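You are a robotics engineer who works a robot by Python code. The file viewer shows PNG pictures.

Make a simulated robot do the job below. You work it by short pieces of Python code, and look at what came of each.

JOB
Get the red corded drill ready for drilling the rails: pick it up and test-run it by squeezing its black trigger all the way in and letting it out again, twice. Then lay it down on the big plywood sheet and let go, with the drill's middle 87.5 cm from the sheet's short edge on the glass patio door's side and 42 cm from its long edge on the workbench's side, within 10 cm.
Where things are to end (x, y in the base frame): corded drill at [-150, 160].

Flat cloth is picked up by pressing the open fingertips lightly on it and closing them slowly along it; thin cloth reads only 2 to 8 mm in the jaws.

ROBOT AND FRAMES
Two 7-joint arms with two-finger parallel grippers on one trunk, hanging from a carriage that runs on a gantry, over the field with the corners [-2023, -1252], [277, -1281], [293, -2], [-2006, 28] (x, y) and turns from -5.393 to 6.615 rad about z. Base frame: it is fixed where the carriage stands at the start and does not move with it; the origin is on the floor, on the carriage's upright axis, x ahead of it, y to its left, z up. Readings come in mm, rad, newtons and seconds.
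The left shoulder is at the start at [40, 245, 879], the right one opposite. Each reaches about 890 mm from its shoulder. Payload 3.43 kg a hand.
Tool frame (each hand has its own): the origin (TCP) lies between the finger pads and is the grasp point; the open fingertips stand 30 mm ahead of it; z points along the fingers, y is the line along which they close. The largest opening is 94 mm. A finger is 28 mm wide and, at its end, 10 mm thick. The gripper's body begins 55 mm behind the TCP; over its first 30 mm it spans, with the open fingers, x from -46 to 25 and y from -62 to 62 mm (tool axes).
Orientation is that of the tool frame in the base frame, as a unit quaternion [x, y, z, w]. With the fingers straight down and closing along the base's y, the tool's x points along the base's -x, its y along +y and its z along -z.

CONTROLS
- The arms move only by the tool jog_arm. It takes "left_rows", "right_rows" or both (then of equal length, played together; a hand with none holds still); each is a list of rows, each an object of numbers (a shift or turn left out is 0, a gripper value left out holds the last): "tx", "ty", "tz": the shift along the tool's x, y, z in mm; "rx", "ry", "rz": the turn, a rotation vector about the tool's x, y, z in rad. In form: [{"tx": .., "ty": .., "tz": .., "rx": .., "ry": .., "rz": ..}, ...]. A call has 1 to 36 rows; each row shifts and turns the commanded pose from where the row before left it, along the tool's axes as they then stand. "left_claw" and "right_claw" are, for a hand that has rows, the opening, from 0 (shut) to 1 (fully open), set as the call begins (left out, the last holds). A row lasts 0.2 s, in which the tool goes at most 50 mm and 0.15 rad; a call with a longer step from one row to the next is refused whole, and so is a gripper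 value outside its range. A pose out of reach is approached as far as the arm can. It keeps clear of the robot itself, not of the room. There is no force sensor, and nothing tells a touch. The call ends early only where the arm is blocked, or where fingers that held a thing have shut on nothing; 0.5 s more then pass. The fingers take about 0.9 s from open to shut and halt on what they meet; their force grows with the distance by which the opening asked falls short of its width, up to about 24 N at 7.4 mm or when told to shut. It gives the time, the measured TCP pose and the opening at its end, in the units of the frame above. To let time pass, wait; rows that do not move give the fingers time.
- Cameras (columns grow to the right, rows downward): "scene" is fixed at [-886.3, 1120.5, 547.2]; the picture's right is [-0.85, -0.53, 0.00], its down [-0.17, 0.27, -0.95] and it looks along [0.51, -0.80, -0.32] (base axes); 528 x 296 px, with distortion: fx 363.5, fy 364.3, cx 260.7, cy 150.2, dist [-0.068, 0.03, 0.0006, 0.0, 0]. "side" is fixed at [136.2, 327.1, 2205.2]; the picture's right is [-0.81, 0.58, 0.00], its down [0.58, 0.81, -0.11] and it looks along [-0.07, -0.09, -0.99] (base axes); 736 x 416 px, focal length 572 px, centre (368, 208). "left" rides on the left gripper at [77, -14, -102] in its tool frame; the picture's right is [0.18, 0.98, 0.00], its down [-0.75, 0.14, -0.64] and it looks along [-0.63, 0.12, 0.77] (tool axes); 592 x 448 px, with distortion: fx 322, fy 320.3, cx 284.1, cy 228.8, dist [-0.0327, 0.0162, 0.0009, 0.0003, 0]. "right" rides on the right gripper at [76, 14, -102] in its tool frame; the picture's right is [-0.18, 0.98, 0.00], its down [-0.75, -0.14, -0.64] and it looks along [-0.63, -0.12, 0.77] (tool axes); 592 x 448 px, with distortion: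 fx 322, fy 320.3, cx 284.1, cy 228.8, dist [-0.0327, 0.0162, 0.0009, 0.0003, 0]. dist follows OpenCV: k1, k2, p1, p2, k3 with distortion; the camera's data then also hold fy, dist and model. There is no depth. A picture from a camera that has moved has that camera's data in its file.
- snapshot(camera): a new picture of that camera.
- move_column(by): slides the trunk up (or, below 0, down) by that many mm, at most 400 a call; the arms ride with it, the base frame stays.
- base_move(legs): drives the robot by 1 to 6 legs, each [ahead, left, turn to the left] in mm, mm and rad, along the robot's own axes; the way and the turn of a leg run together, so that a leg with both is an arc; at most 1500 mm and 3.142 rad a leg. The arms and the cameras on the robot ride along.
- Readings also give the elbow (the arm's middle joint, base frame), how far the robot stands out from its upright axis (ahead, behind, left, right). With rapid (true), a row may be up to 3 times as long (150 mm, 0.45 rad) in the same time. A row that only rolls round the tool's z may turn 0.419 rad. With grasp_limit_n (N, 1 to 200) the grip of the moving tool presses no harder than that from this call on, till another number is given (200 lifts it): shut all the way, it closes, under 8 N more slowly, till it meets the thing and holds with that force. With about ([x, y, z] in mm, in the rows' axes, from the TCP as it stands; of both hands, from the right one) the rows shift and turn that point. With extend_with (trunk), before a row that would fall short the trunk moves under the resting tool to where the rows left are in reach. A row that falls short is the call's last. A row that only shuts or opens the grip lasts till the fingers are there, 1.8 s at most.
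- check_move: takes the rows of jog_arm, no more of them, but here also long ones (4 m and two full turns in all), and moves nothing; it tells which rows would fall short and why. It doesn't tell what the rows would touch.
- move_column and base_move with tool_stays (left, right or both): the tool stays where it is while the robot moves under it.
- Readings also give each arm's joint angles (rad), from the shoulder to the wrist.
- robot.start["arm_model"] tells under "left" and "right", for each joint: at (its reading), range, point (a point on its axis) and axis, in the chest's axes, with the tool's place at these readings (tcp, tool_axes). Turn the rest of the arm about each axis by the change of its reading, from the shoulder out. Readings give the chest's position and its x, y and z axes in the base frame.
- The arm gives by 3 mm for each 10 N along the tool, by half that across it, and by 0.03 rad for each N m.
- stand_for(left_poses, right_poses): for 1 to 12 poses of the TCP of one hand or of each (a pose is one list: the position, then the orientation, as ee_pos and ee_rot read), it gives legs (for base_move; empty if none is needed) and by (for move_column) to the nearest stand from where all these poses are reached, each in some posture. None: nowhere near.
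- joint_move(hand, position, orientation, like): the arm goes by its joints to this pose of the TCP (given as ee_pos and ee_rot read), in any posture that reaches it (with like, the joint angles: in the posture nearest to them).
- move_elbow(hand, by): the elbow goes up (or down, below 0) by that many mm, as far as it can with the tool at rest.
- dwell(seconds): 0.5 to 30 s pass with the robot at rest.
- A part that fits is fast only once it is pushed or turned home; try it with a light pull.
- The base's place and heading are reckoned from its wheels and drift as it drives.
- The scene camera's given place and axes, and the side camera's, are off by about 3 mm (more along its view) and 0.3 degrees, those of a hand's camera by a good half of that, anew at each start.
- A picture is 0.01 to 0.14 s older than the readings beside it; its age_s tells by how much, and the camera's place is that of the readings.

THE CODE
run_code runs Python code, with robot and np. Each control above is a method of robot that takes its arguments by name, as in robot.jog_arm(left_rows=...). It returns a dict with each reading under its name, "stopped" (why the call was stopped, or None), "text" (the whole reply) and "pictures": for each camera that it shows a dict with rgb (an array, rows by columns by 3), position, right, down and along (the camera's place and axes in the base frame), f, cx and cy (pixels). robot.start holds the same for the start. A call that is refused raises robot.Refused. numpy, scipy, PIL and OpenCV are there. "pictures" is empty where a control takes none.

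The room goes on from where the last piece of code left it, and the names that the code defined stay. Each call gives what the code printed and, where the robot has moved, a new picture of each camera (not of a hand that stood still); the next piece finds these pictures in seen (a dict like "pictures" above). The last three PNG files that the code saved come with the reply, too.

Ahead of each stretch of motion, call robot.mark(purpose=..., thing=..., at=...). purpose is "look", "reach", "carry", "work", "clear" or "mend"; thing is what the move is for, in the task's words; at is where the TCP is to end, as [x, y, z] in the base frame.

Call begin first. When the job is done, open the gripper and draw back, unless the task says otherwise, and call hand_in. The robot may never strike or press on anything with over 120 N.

Request:
begin()

```text
The code runs in /workdir/runs/start0.
time: 0.0
left_ee_pos: [325.7, 404.5, 256.0]
left_ee_rot: [0.001, 1.0, 0.0, 0.0]
left_opening: 94.0
left_joint angles: [-0.164, 0.019, 0.504, 1.534, -0.513, -1.375, 0.009]
left_elbow: [12.0, 266.6, 539.8]
right_ee_pos: [316.1, 53.3, 267.9]
right_ee_rot: [-0.001, 1.0, 0.0, 0.0]
right_opening: 94.0
right_joint angles: [0.033, -0.066, -0.829, 1.344, 0.136, -1.415, 0.695]
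right_elbow: [72.4, -200.4, 543.7]
trunk travel left (down, up): [-32.0, 749.0]
robot x, y, heading: [-2.1, -2.3, -0.0]
stands out: [371.0, 94.0, 466.0, 312.0]
chest position: [0.1, -1.5, 878.6]
chest axes: [[1.0, 0.0, 0.0], [0.0, 1.0, 0.0], [0.0, 0.0, 1.0]]
at 0 s; pictures: scene, right, left, side
```

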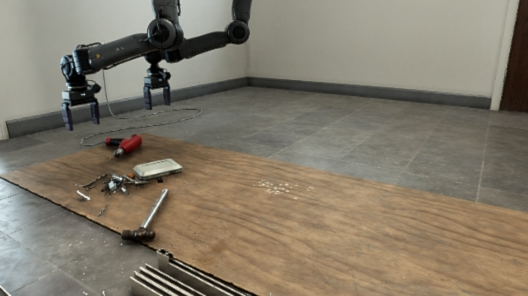

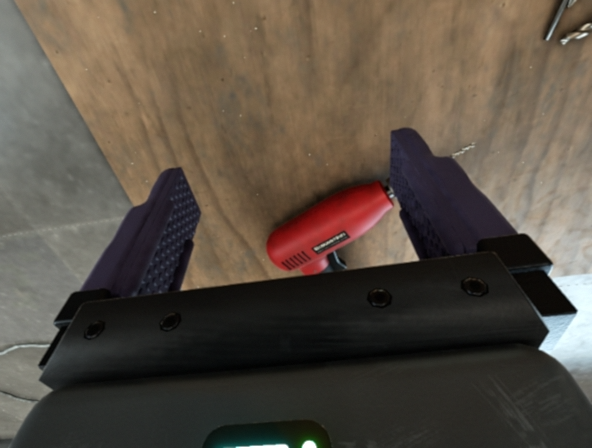

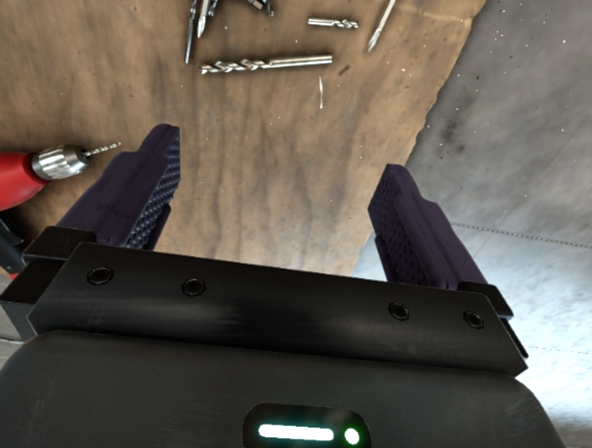

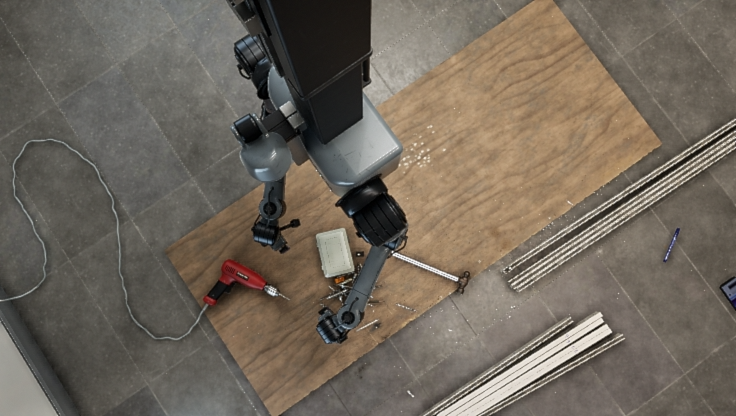

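```python
from PIL import Image
import cv2
print(robot.start.keys())
print(robot.start['arm_model'])
P=robot.start['pictures']
for k,v in P.items():
    print(k,{a:b for a,b in v.items() if a!='rgb'})
def crop(p,box,s,name):
    im=Image.fromarray(p['rgb']).crop(box)
    im=im.resize((im.width*s,im.height*s),Image.BICUBIC); im.save(name)
crop(P['side'],(180,235,320,335),8,'a.png')
crop(P['scene'],(70,110,200,190),8,'b.png')
crop(P['right'],(240,120,490,300),4,'c.png')
```

```text
dict_keys(['stopped', 'text', 'time', 'left_ee_pos', 'left_ee_rot', 'left_opening', 'left_joint angles', 'left_elbow', 'right_ee_pos', 'right_ee_rot', 'right_opening', 'right_joint angles', 'right_elbow', 'trunk travel left (down, up)', 'robot x, y, heading', 'stands out', 'chest position', 'chest axes', 'pictures', 'arm_model'])
{'left': {'at': [-0.16354, 0.01937, 0.50492, 1.53345, -0.5133, -1.37497, 0.0082], 'range': [[-1.15192, 2.96706], [-0.40143, 2.56563], [-2.56563, 2.56563], [0.03491, 2.51327], [-1.46608, 1.46608], [-2.00713, 2.00713], [-3.00197, 3.00197]], 'point': [[40.0, 173.2, 0.0], [40.0, 246.2, 0.0], [23.5, 248.1, -100.2], [11.9, 267.9, -338.4], [248.7, 404.9, -417.1], [325.4, 404.3, -432.4], [325.4, 404.3, -487.4]], 'axis': [[0.0, -1.0, 0.0], [0.9867, 0.0, -0.1628], [0.1628, -0.0194, 0.9865], [0.4746, -0.875, -0.0955], [0.195, -0.0013, 0.9808], [-0.008, -1.0, 0.0003], [0.0004, 0.0003, 1.0]], 'slides': [False, False, False, False, False, False, False], 'tcp': [325.3, 404.3, -622.4], 'tool_axes': [[-1.0, -0.0002, 0.0004], [-0.0002, 1.0, -0.0003], [-0.0004, -0.0003, -1.0]]}, 'right': {'at': [0.03368, -0.06685, -0.82833, 1.3446, 0.13648, -1.41529, 0.69499], 'range': [[-1.15192, 2.96706], [-0.40143, 2.56563], [-2.56563, 2.56563], [0.03491, 2.51327], [-1.46608, 1.46608], [-2.00713, 2.00713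], [-3.00197, 3.00197]], 'point': [[40.0, -173.2, 0.0], [40.0, -246.2, 0.0], [43.4, -239.4, -101.3], [72.5, -200.6, -335.6], [256.8, 3.3, -410.0], [316.1, 52.7, -422.1], [316.1, 52.7, -477.1]], 'axis': [[0.0, -1.0, 0.0], [-0.9994, 0.0, -0.0336], [0.0336, 0.0667, -0.9972], [0.7378, -0.6747, -0.0203], [-0.1185, -0.0999, -0.9879], [0.6406, -0.7679, 0.0008], [0.0004, -0.0007, -1.0]], 'slides': [False, False, False, False, False, False, False], 'tcp': [316.2, 52.6, -612.1], 'tool_axes': [[-1.0, -0.0003, -0.0004], [-0.0003, 1.0, -0.0007], [0.0004, -0.0007, -1.0]]}}
scene {'position': array([-886.3, 1120.5,  547.2]), 'right': array([-0.8453, -0.5343,  0.    ]), 'down': array([-0.1685,  0.2666, -0.9489]), 'along': array([ 0.507 , -0.8022, -0.3154]), 'f': 363.5, 'cx': 260.7, 'cy': 150.2, 'fy': 364.3, 'dist': array([-0.068 ,  0.03  ,  0.0006,  0.    ,  0.    ]), 'model': 'radial', 'age_s': 0.02}
right {'position': array([240.1,  65.6, 369.7]), 'right': array([1.843e-01, 9.829e-01, 2.000e-04]), 'down': array([ 0.7534, -0.1414,  0.6422]), 'along': array([ 0.6313, -0.1182, -0.7665]), 'f': 322.0, 'cx': 284.1, 'cy': 228.8, 'fy': 320.3, 'dist': array([-0.0327,  0.0162,  0.0009,  0.0003,  0.    ]), 'model': 'radial', 'age_s': 0.036}
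left {'position': array([247.9, 388.8, 359.2]), 'right': array([-0.1843,  0.9829, -0.0015]), 'down': array([0.7541, 0.1423, 0.6412]), 'along': array([ 0.6304,  0.1171, -0.7674]), 'f': 322.0, 'cx': 284.1, 'cy': 228.8, 'fy': 320.3, 'dist': array([-0.0327,  0.0162,  0.0009,  0.0003,  0.    ]), 'model': 'radial', 'age_s': 0.027}
side {'position': array([ 136.2,  327.1, 2205.2]), 'right': array([-0.814 ,  0.5808,  0.    ]), 'down': array([ 0.577 ,  0.8087, -0.114 ]), 'along': array([-0.0662, -0.0928, -0.9935]), 'f': 571.5, 'cx': 368.0, 'cy': 208.0, 'age_s': 0.049}
at 0 s; pictures: a.png, b.png, c.png
```

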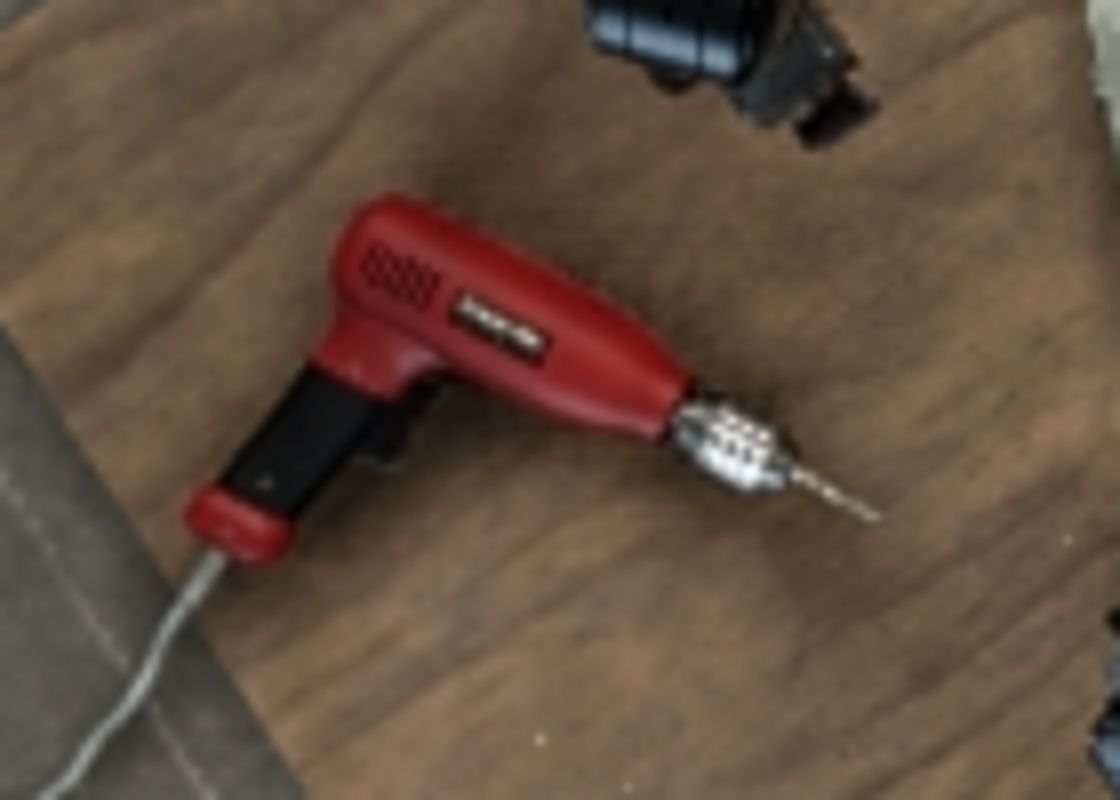

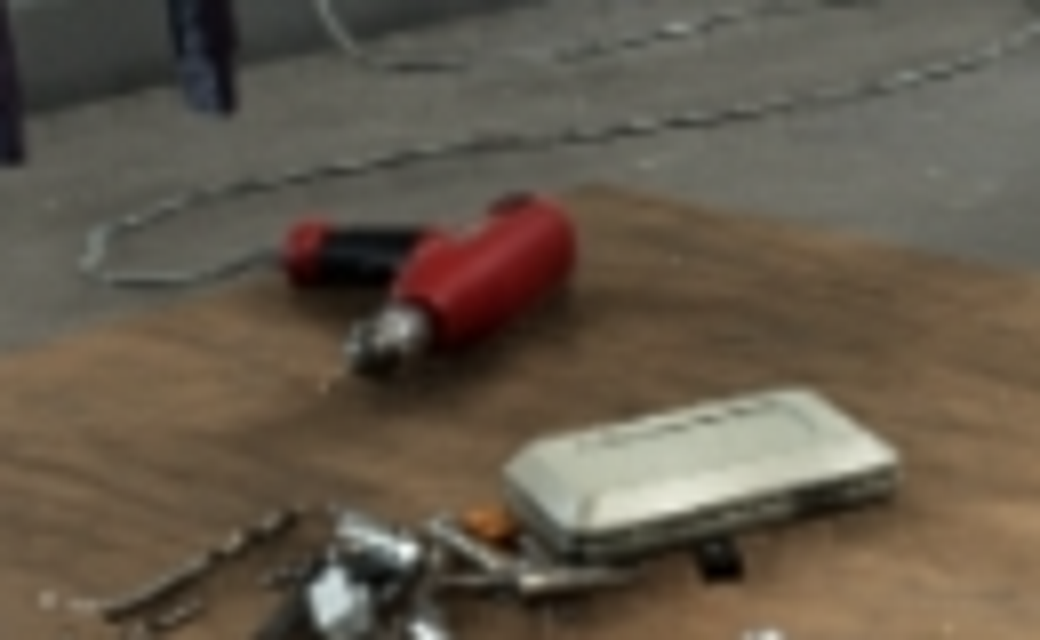

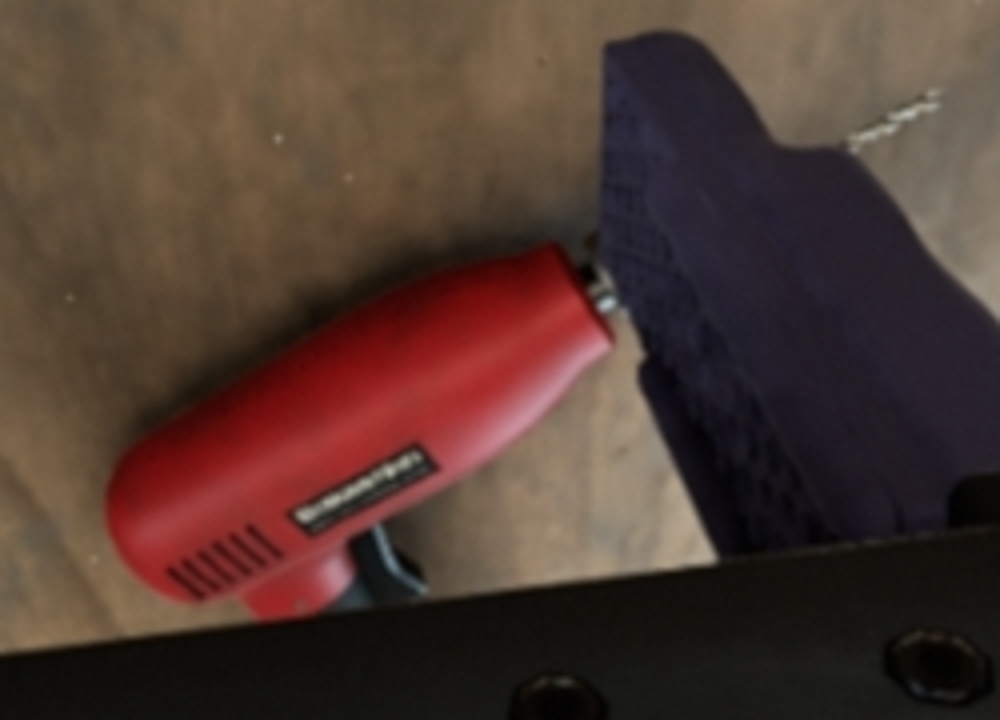

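```python
from scipy.spatial.transform import Rotation as Rot
np.set_printoptions(precision=3,suppress=True,linewidth=150)
def KD(p):
    K=np.array([[p['f'],0,p['cx']],[0,p.get('fy',p['f']),p['cy']],[0,0,1.]])
    D=np.array(p.get('dist',np.zeros(5)),float)
    return K,D
def RC(p): return np.array([p['right'],p['down'],p['along']],float)
def ray(p,u,v):
    K,D=KD(p)
    x=cv2.undistortPoints(np.array([[[u,v]]],float),K,D)[0,0]
    d=RC(p).T@np.array([x[0],x[1],1.]); return np.array(p['position'],float),d/np.linalg.norm(d)
def onz(p,u,v,z):
    o,d=ray(p,u,v); return o+d*(z-o[2])/d[2]
def proj(p,X):
    K,D=KD(p); X=np.atleast_2d(np.array(X,float))
    c=(X-p['position'])@RC(p).T
    return cv2.projectPoints(c,np.zeros(3),np.zeros(3),K,D)[0][:,0]
def tri(obs):
    A=np.zeros((3,3));b=np.zeros(3);rs=[]
    for p,u,v in obs:
        o,d=ray(p,u,v);M=np.eye(3)-np.outer(d,d);A+=M;b+=M@o;rs.append((o,M))
    X=np.linalg.solve(A,b)
    return X,[round(float(np.linalg.norm(M@(X-o))),1) for o,M in rs]
sa=lambda x,y:(P['side'],180+x/8-.5,235+y/8-.5)
sb=lambda x,y:(P['scene'],70+x/8-.5,110+y/8-.5)
sc=lambda x,y:(P['right'],240+x/4-.5,120+y/4-.5)
print('bit tip',tri([sa(880,518),sc(941,95),(P['left'],121,144),sb(322,388)]))
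print('label',tri([sa(500,323),sc(365,490)]))
print('vents',tri([sa(400,277),sc(225,562)]))
print('handle end',tri([sa(222,552),sb(288,255)]))
print('corner',tri([(P['side'],165,249),sb(590,185)]))
for c in [(165,249),(553,-3),(662,145),(272,416)]:
    print(c,onz(P['side'],*c,15))
for n,c in dict(rear=(340,235),nose=(678,410),chuck=(790,470),tip=(880,518),hb1=(312,362),hf1=(385,405),hb2=(218,483),hf2=(295,520),trig1=(400,462),trig2=(352,460),trig3=(440,385),top=(540,262),bot=(490,388)).items():
    print(n,onz(*sa(*c),45))
crop(P['left'],(0,110,180,310),5,'a.png')
crop(P['side'],(0,100,500,416),3,'b.png')
crop(P['scene'],(0,0,528,296),3,'c.png')
```

```text
bit tip (array([430.76 , 240.899,  33.944]), [7.1, 5.5, 1.5, 2.7])
label (array([517.321,  66.549,  74.407]), [6.6, 6.6])
vents (array([545.679,  19.445,  68.069]), [4.8, 4.8])
handle end (array([698.768,  69.524,  17.897]), [4.7, 4.7])
corner (array([ 724.308, -197.631,   -3.157]), [8.6, 8.6])
(165, 249) [ 714.17  -200.043   15.   ]
(553, -3) [-1113.195  -141.057    15.   ]
(662, 145) [-1088.603   587.969    15.   ]
(272, 416) [729.859 547.112  15.   ]
rear [562.294 -21.471  45.   ]
nose [478.899 138.232  45.   ]
chuck [451.952 191.615  45.   ]
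tip [430.299 234.316  45.   ]
hb1 [605.995  20.151  45.   ]
hf1 [589.287  56.619  45.   ]
hb2 [672.992  41.286  45.   ]
hf2 [653.202  76.405  45.   ]
trig1 [598.32   82.631  45.   ]
trig2 [616.077  68.824  45.   ]
trig3 [563.126  63.874  45.   ]
top [492.817  43.618  45.   ]
bot [544.837  78.636  45.   ]
at 0 s; pictures: a.png, b.png, c.png
```

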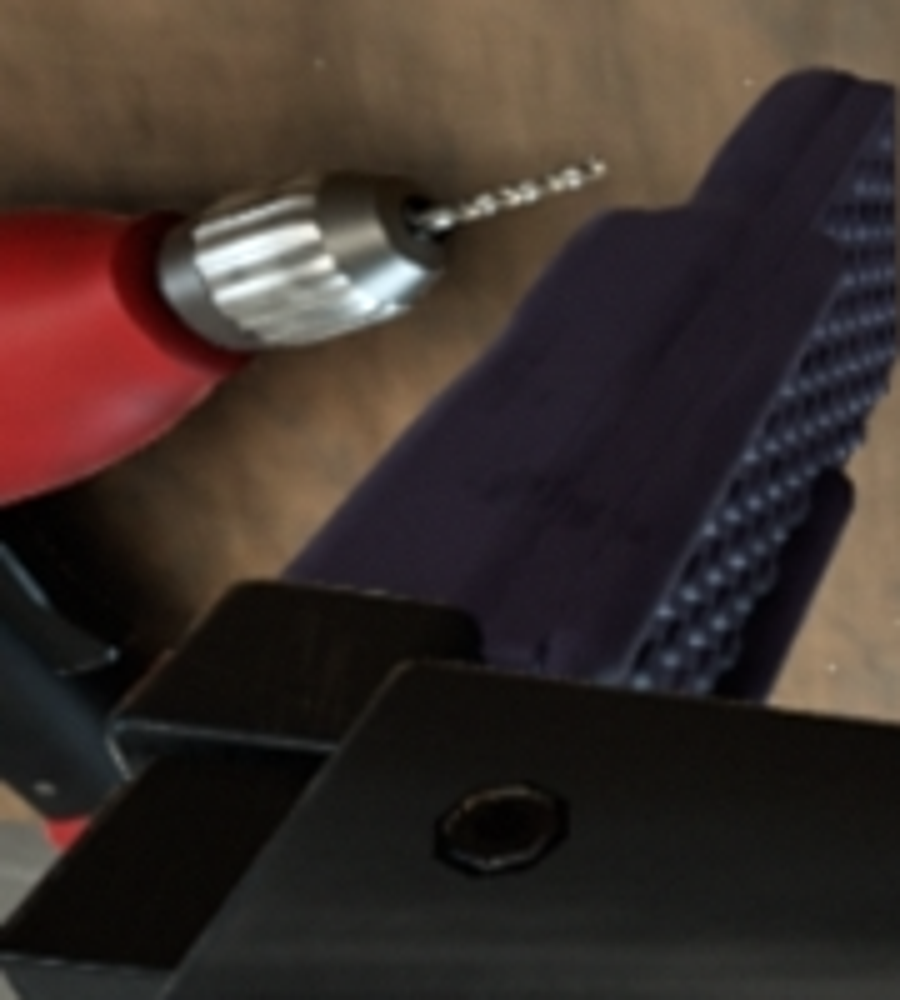

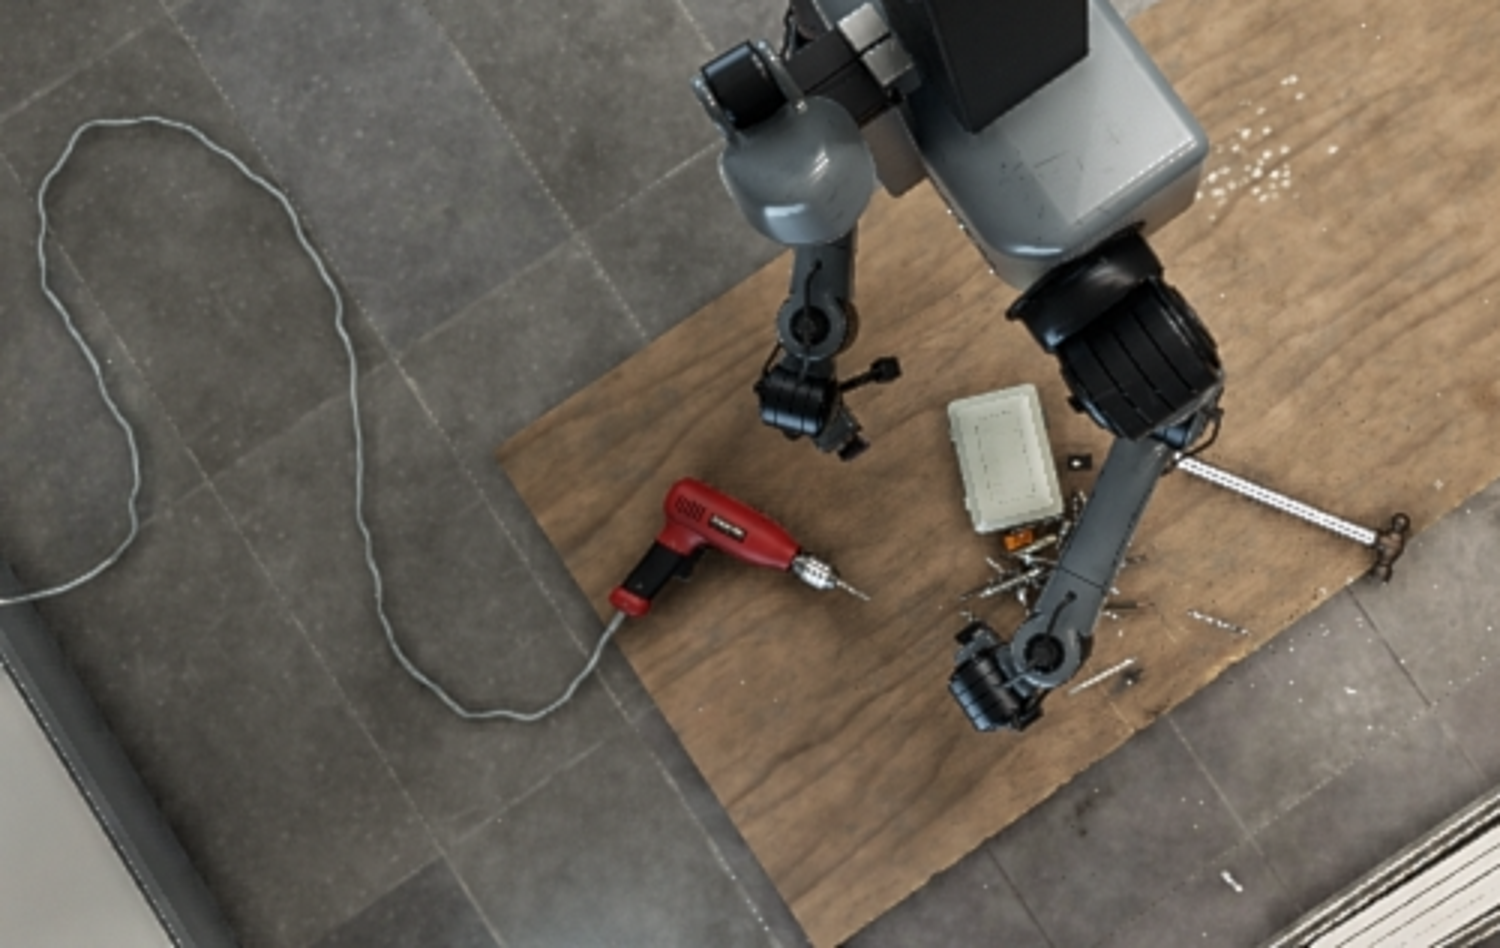

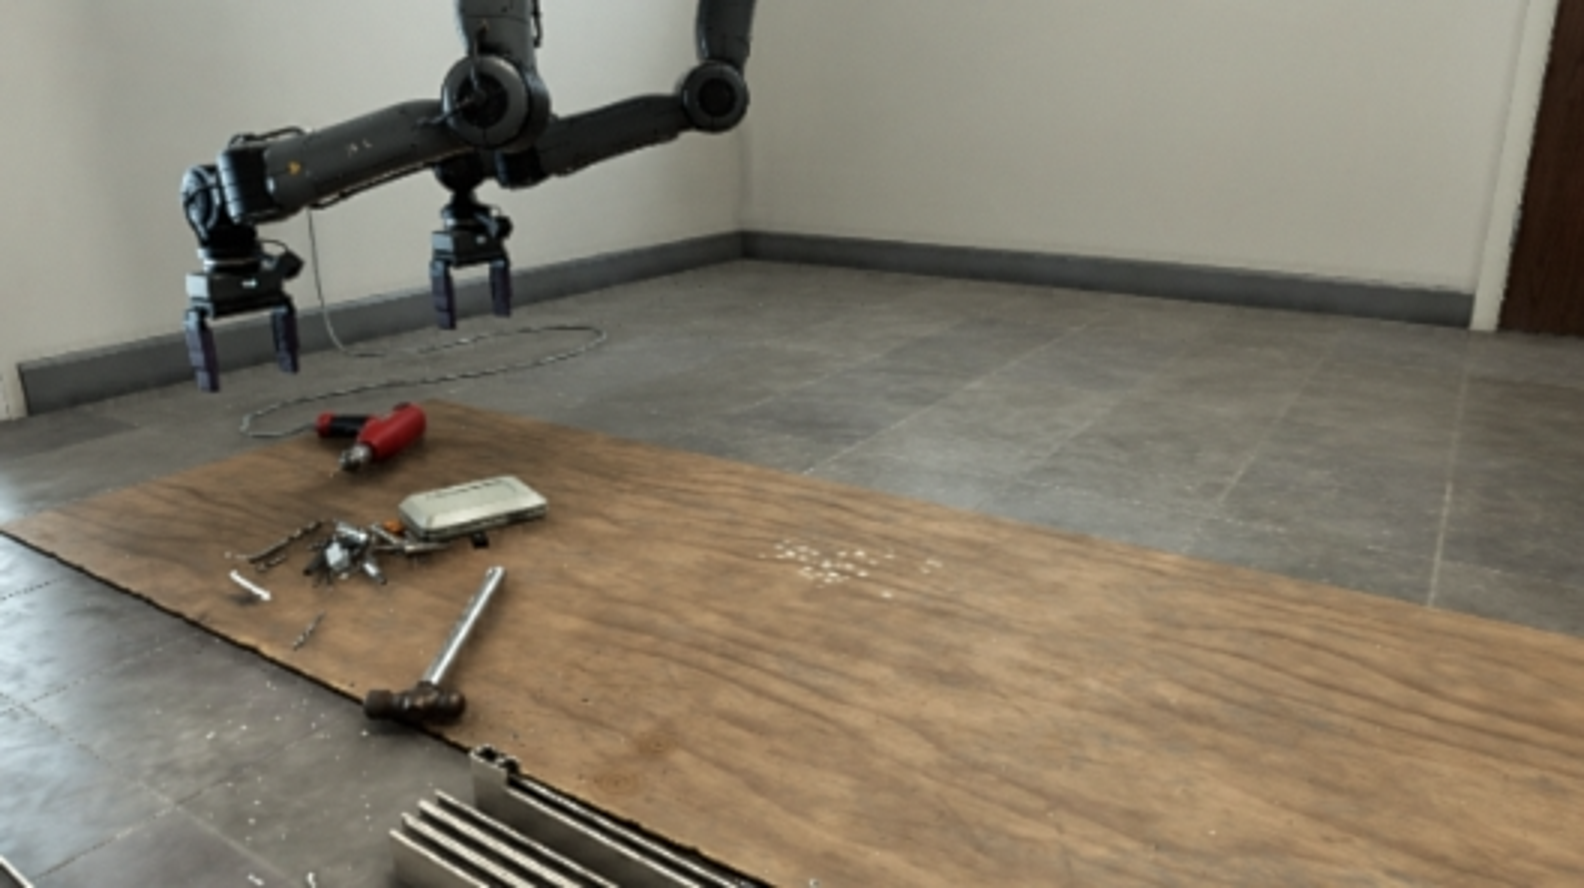

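```python
from scipy.optimize import least_squares
AM=robot.start['arm_model']
def fk(hand,q,allp=False):
    m=AM[hand]; R=np.eye(3); t=np.zeros(3); pts=[]
    for i in range(7):
        a=np.array(m['axis'][i]);a=a/np.linalg.norm(a);p=np.array(m['point'][i])
        pts.append(R@p+t)
        Ri=Rot.from_rotvec(a*(q[i]-m['at'][i])).as_matrix()
        t=R@(p-Ri@p)+t; R=R@Ri
    T=np.array(m['tool_axes']).T
    if allp: return R@np.array(m['tcp'])+t,R@T,np.array(pts)
    return R@np.array(m['tcp'])+t,R@T
def Rz(a): return Rot.from_rotvec([0,0,a]).as_matrix()
def ik(hand,pos,Rm,base=(0,0,0),cz=878.6,q0=None):
    m=AM[hand];lo,hi=np.array(m['range']).T
    q0=np.array(m['at'] if q0 is None else q0)
    B=Rz(base[2]);p=B.T@(np.array(pos)-[base[0],base[1],cz]);Rr=B.T@Rm
    mid=(lo+hi)/2;hw=(hi-lo)/2
    def f(q):
        a,b=fk(hand,q)
        return np.r_[a-p,200*Rot.from_matrix(b@Rr.T).as_rotvec(),0.3*(q-q0),1.0*((q-mid)/hw)**5]
    s=least_squares(f,np.clip(q0,lo+1e-3,hi-1e-3),bounds=(lo,hi))
    return s.x,round(float(np.linalg.norm(s.fun[:6])),1),round(float(np.min(np.minimum(s.x-lo,hi-s.x))),2)
def frame(z,y):
    z=np.array(z,float);z/=np.linalg.norm(z);y=np.array(y,float);y-=z*(y@z);y/=np.linalg.norm(y)
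    return np.array([np.cross(y,z),y,z]).T
A=np.array([-.458,.889,0]);H=np.array([.889,.458,0])
Rg=frame([0,0,-1],-H);print(Rg)
G=np.array([517,65,48.])
for b in [(250,-30,.6),(250,-60,.8),(250,-100,1.0),(250,-130,1.2),(250,-200,1.57)]:
    print(b,ik('right',G,Rg,b),ik('right',G,Rg,b,cz=850))
print('test pose')
for x in (250,330,400):
  for z in (300,380):
    print(x,z,'R',ik('right',[x,0,z],frame([0,1,0],[0,0,1])))
    for s in (1,-1):
        print('     L',s,frame([0,-1,0],[s,0,0])[:,0],ik('left',[x-50,12,z-66],frame([0,-1,0],[s,0,0])))
for n,c in dict(b1=(948,402),b2=(1034,383),b3=(1064,512),b4=(975,533),ham=(1175,460),c1=(530,716),c2=(385,620),c3=(340,300),c4=(150,120),c5=(42,230),c6=(135,520),c7=(0,602),chips=(1260,170)).items():
    print(n,onz(P['side'],c[0]/3,100+c[1]/3,20))
print('hammer end',onz(P['scene'],497/3,570/3,25))
print(robot.stand_for(right_poses=[list(G)+list(Rot.from_matrix(Rg).as_quat())]))
```

```text
[[ 0.458 -0.889  0.   ]
 [-0.889 -0.458  0.   ]
 [ 0.     0.    -1.   ]]
(250, -30, 0.6) (array([ 0.269, -0.192, -0.627,  0.189, -0.008, -0.516, -0.791]), 1.0, 0.15) (array([ 0.26 ,  0.07 , -1.151,  0.669, -0.345, -0.684, -0.087]), 0.0, 0.47)
(250, -60, 0.8) (array([ 0.253, -0.028, -0.944,  0.391, -0.222, -0.552, -0.197]), 0.0, 0.36) (array([ 0.219,  0.142, -1.07 ,  0.746, -0.342, -0.699,  0.035]), 0.0, 0.54)
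(250, -100, 1.0) (array([ 0.246,  0.042, -0.925,  0.449, -0.26 , -0.551, -0.001]), 0.0, 0.41) (array([ 0.186,  0.186, -0.966,  0.778, -0.341, -0.703,  0.134]), 0.0, 0.59)
(250, -130, 1.2) (array([ 0.2  ,  0.147, -0.885,  0.564, -0.292, -0.559,  0.18 ]), 0.0, 0.53) (array([ 0.122,  0.256, -0.856,  0.846, -0.343, -0.703,  0.236]), 0.0, 0.66)
(250, -200, 1.57) (array([ 0.102,  0.277, -0.679,  0.657, -0.326, -0.537,  0.373]), 0.0, 0.62) (array([ 0.009,  0.356, -0.628,  0.907, -0.374, -0.664,  0.418]), 0.0, 0.76)
test pose
250 300 R (array([ 0.141,  0.389, -0.951,  1.035, -0.869,  0.791,  1.276]), 0.0, 0.6)
     L 1 [ 0.  0. -1.] (array([ 0.209,  0.294, -1.274,  0.703, -0.646,  1.087, -0.291]), 0.0, 0.67)
     L -1 [0. 0. 1.] (array([ 0.15 , -0.188,  1.653,  0.233, -1.07 , -1.663,  1.203]), 0.0, 0.2)
250 380 R (array([-0.031,  0.503, -0.738,  1.468, -0.879,  0.57 ,  1.45 ]), 0.0, 0.59)
     L 1 [ 0.  0. -1.] (array([-0.058,  0.416, -0.737,  1.187, -1.017,  0.65 , -0.414]), 0.0, 0.45)
     L -1 [0. 0. 1.] (array([-0.099,  0.326, -0.547,  1.116, -1.213,  0.528,  2.593]), 0.0, 0.25)
330 300 R (array([ 0.374,  0.316, -1.132,  0.809, -0.78 ,  0.959,  1.409]), 0.0, 0.69)
     L 1 [ 0.  0. -1.] (array([ 0.364,  0.205, -1.467,  0.52 , -0.318,  1.241,  0.083]), 0.0, 0.49)
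     L -1 [0. 0. 1.] (array([ 0.297, -0.201,  1.617,  0.265, -0.618, -1.649,  0.904]), 0.0, 0.2)
330 380 R (array([ 0.185,  0.443, -0.791,  1.269, -0.918,  0.644,  1.491]), 0.0, 0.55)
     L 1 [ 0.  0. -1.] (array([ 0.167,  0.377, -0.846,  1.008, -1.003,  0.751, -0.338]), 0.0, 0.46)
     L -1 [0. 0. 1.] (array([ 0.138,  0.285, -0.633,  0.897, -1.238,  0.612,  2.617]), 0.0, 0.23)
400 300 R (array([ 0.559,  0.209, -1.411,  0.563, -0.431,  1.188,  1.76 ]), 0.0, 0.53)
     L 1 [ 0.  0. -1.] (array([ 0.448,  0.03 , -1.571,  0.18 , -0.001,  1.387,  0.448]), 10.0, 0.14)
     L -1 [0. 0. 1.] (array([ 0.448, -0.155,  1.571,  0.179, -0.   , -1.56 ,  0.449]), 10.1, 0.14)
400 380 R (array([ 0.407,  0.374, -0.908,  1.02 , -0.923,  0.769,  1.513]), 0.0, 0.54)
     L 1 [ 0.  0. -1.] (array([ 0.399,  0.322, -1.062,  0.793, -0.898,  0.938, -0.218]), 0.0, 0.57)
     L -1 [0. 0. 1.] (array([ 0.39 , -0.161,  1.648,  0.178, -1.36 , -1.649,  1.737]), 0.0, 0.11)
b1 [210.846  88.917  20.   ]
b2 [107.478 132.808  20.   ]
b3 [171.087 288.709  20.   ]
b4 [278.026 244.85   20.   ]
ham [ 18.195 317.075  20.   ]
c1 [861.148 107.742  20.   ]
c2 [944.512 -97.242  20.   ]
c3 [ 771.666 -472.45    20.   ]
c4 [ 845.5   -815.072   20.   ]
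c5 [1035.679 -772.747   20.   ]
c6 [1134.473 -386.31    20.   ]
c7 [1327.085 -397.699   20.   ]
chips [-290.706   76.873   20.   ]
hammer end [ -1.802 333.246  25.   ]
{'stopped': None, 'text': 'legs: [[209.5, -2.7, 0.0], [0.0, 0.0, 1.047]]\nby: 0.0', 'legs': [[209.5, -2.7, 0.0], [0.0, 0.0, 1.047]], 'by': 0.0, 'pictures': {}}
at 0 s; pictures: scene, side
```

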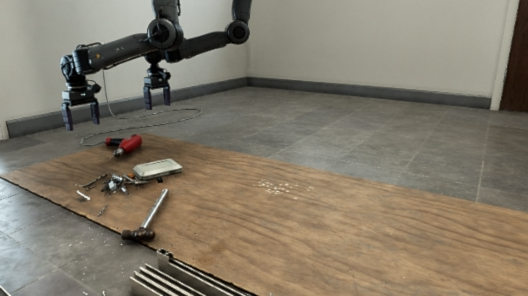

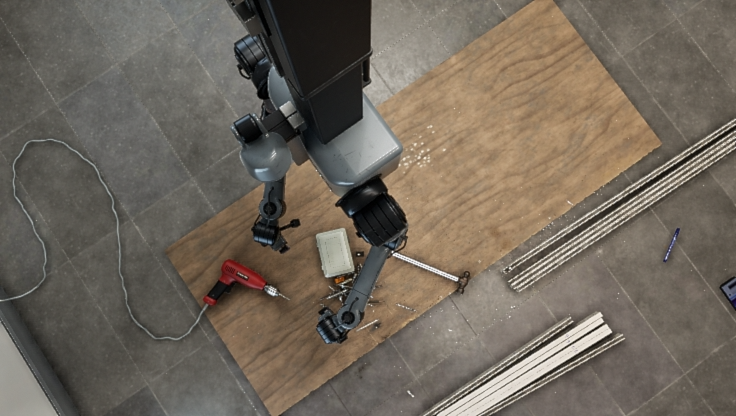

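```python
def arc_leg(cur,goal):
    d=Rz(-cur[2])[:2,:2]@(np.array(goal[:2])-np.array(cur[:2]));th=goal[2]-cur[2]
    if abs(th)>1e-6: d=Rz(-th/2)[:2,:2]@d*(th/2)/np.sin(th/2)
    return [float(d[0]),float(d[1]),float(th)]
robot.mark(purpose="reach",thing="red corded drill",at=[517,65,48])
leg=arc_leg(robot.start['robot x, y, heading'],(255,-150,1.35));print(leg)
S=robot.base_move(legs=[leg]);print(S['text'])
```

```text
[117.11545860955165, -298.0982136780661, 1.35]
time: 3.7
left_ee_pos: [-56.7, 263.7, 256.6]
left_ee_rot: [-0.614, 0.789, 0.001, 0.0]
left_opening: 94.0
left_joint angles: [-0.164, 0.019, 0.506, 1.534, -0.513, -1.375, 0.009]
left_elbow: [-3.7, -73.2, 542.3]
right_ee_pos: [280.4, 167.1, 267.1]
right_ee_rot: [-0.614, 0.79, 0.0, 0.0]
right_opening: 94.0
right_joint angles: [0.033, -0.066, -0.829, 1.344, 0.136, -1.415, 0.695]
right_elbow: [465.6, -131.8, 545.4]
trunk travel left (down, up): [-32.0, 749.0]
robot x, y, heading: [255.8, -150.9, 1.327]
stands out: [371.0, 94.0, 467.0, 312.0]
chest position: [253.3, -151.6, 879.3]
chest axes: [[0.2477, 0.9688, -0.0001], [-0.9688, 0.2477, 0.0004], [0.0004, 0.0, 1.0]]
cut short: leg 1
at 4 s; pictures: scene, right, left, side
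```

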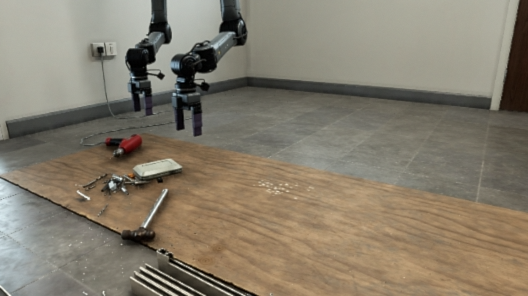

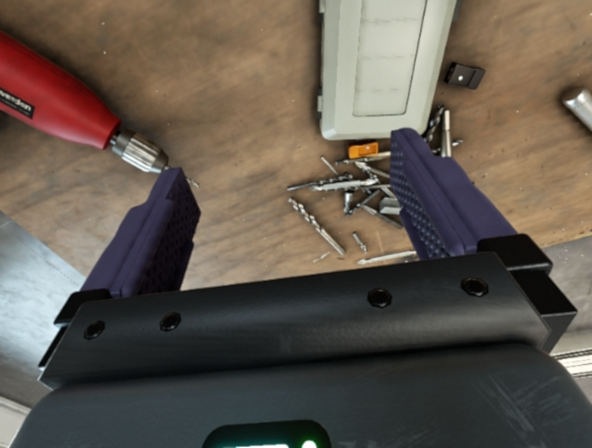

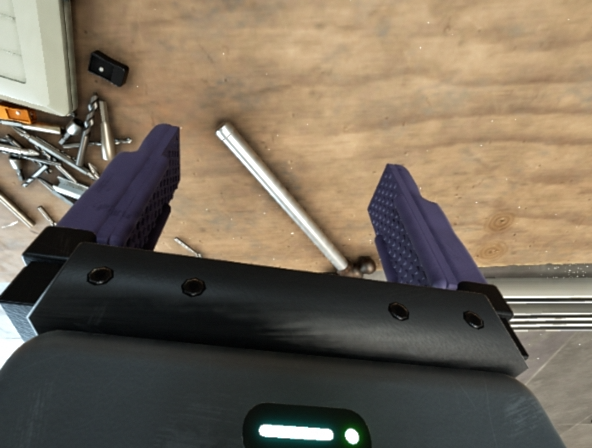

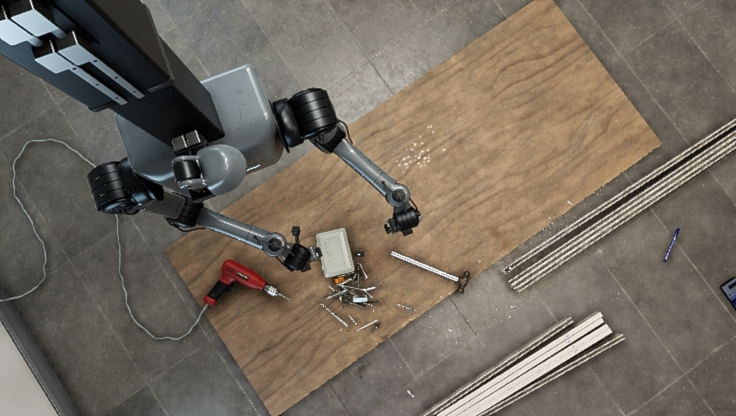

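```python
P1=dict(seen)
def pose(S,h): return np.array(S[h+'_ee_pos'],float),Rot.from_quat(S[h+'_ee_rot']).as_matrix()
def rows_from(poses):
    rows=[]
    for (p0,R0),(p1,R1) in zip(poses[:-1],poses[1:]):
        t=R0.T@(p1-p0);r=Rot.from_matrix(R0.T@R1).as_rotvec()
        rows.append(dict(zip(['tx','ty','tz','rx','ry','rz'],map(float,np.r_[t,r]))))
    return rows
def ease(s): s=np.clip(s,0,1); return s*s*(3-2*s)
def bez(pts,s):
    pts=[np.array(p,float) for p in pts]
    while len(pts)>1: pts=[a*(1-s)+b*s for a,b in zip(pts[:-1],pts[1:])]
    return pts[0]
def path(a,b,n,via=(),rspan=(0,1)):
    rv=Rot.from_matrix(b[1]@a[1].T).as_rotvec();out=[]
    for i in range(n+1):
        s=i/n
        out.append((bez([a[0],*via,b[0]],ease(s)),Rot.from_rotvec(rv*ease((s-rspan[0])/(rspan[1]-rspan[0]))).as_matrix()@a[1]))
    return out
def mx(rows): return max(np.linalg.norm([r['tx'],r['ty'],r['tz']]) for r in rows),max(np.linalg.norm([r['rx'],r['ry'],r['rz']]) for r in rows)
hov=np.array([517,65,155.])
rows=rows_from(path(pose(S,'right'),(hov,Rg),12,via=[(490,77,250)]));print(mx(rows))
c=robot.check_move(right_rows=rows+[{'tz':110}]);print(c['text'])
```

```text
(np.float64(39.808735664284896), np.float64(0.08980240118135088))
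every row is in reach
at 4 s; pictures: scene, side
```

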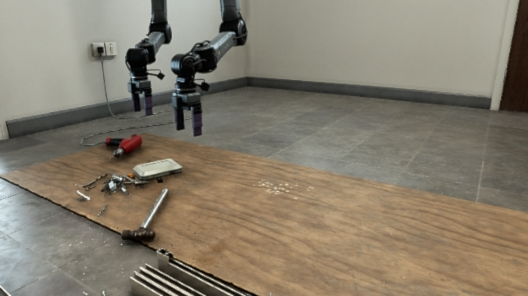

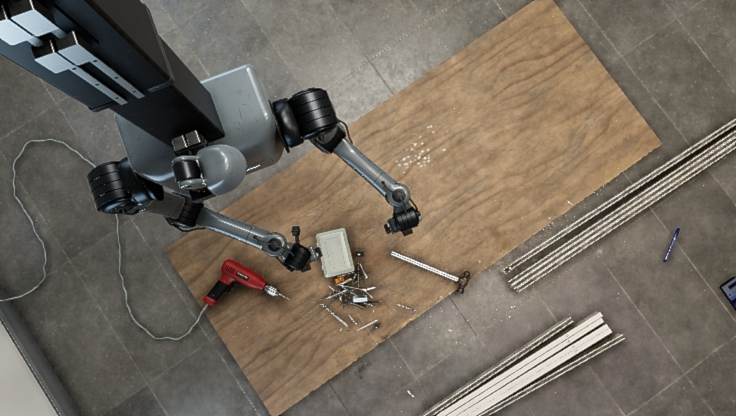

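```python
robot.mark(purpose="reach",thing="red corded drill",at=[517,65,48])
S=robot.jog_arm(right_rows=rows);print(S['text'])
```

```text
time: 6.6
left_ee_pos: [-57.0, 263.7, 256.1]
left_ee_rot: [-0.614, 0.789, 0.001, 0.0]
left_opening: 94.0
left_joint angles: [-0.164, 0.019, 0.504, 1.534, -0.513, -1.375, 0.009]
left_elbow: [0.8, -74.2, 542.4]
right_ee_pos: [519.3, 64.8, 154.3]
right_ee_rot: [0.852, -0.523, 0.0, 0.0]
right_opening: 94.0
right_joint angles: [-0.171, 0.293, -0.438, 1.333, -0.365, -1.023, 0.082]
right_elbow: [576.6, -221.4, 550.4]
right joints allow a turn about the tool's z of: [1.92, -4.887]
trunk travel left (down, up): [-32.0, 749.0]
robot x, y, heading: [256.1, -151.0, 1.327]
stands out: [371.0, 94.0, 466.0, 407.0]
chest position: [253.1, -152.0, 878.2]
chest axes: [[0.2475, 0.9689, 0.0], [-0.9689, 0.2475, 0.0], [0.0, 0.0, 1.0]]
at 7 s; pictures: scene, right, side
```

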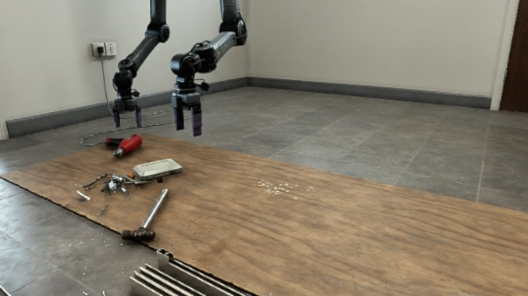

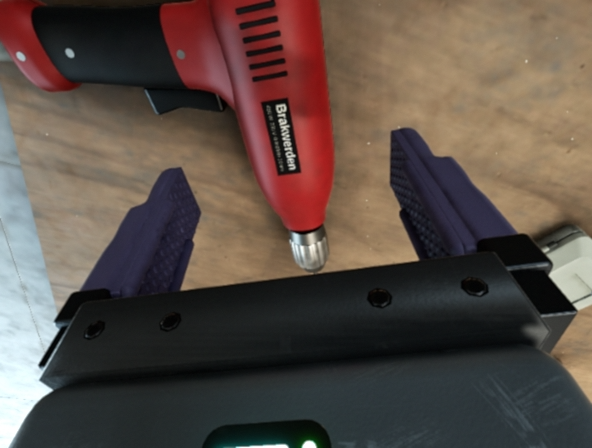

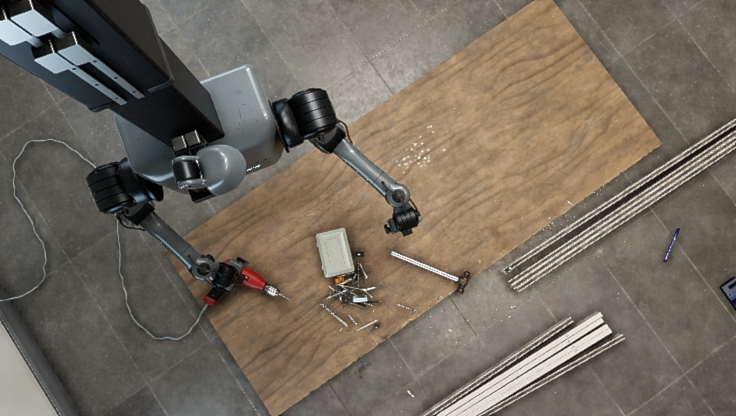

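```python
P2=dict(seen)
crop(P2['right'],(0,0,360,290),4,'a.png')
crop(P1['right'],(0,10,220,210),6,'b.png')
def ortho(p,z,o,ex,ey,rx,ry,s=3):
    xs=np.arange(rx[0],rx[1],1/s);ys=np.arange(ry[0],ry[1],1/s)
    X,Y=np.meshgrid(xs,ys);W=np.array(o,float)+X[...,None]*ex+Y[...,None]*ey+np.array([0,0,z])
    uv=proj(p,W.reshape(-1,3)).reshape(*X.shape,2).astype(np.float32)
    return cv2.remap(p['rgb'],uv[...,0],uv[...,1],cv2.INTER_CUBIC)
ims=[ortho(p,10,[517,65,0],A,H,(-130,220),(-150,170),2) for p in (P['right'],P1['right'],P2['right'],P['side'])]
Image.fromarray(np.vstack([np.hstack(ims[:2]),np.hstack(ims[2:])])).save('c.png')
```

```text
at 7 s; pictures: a.png, b.png, c.png
```

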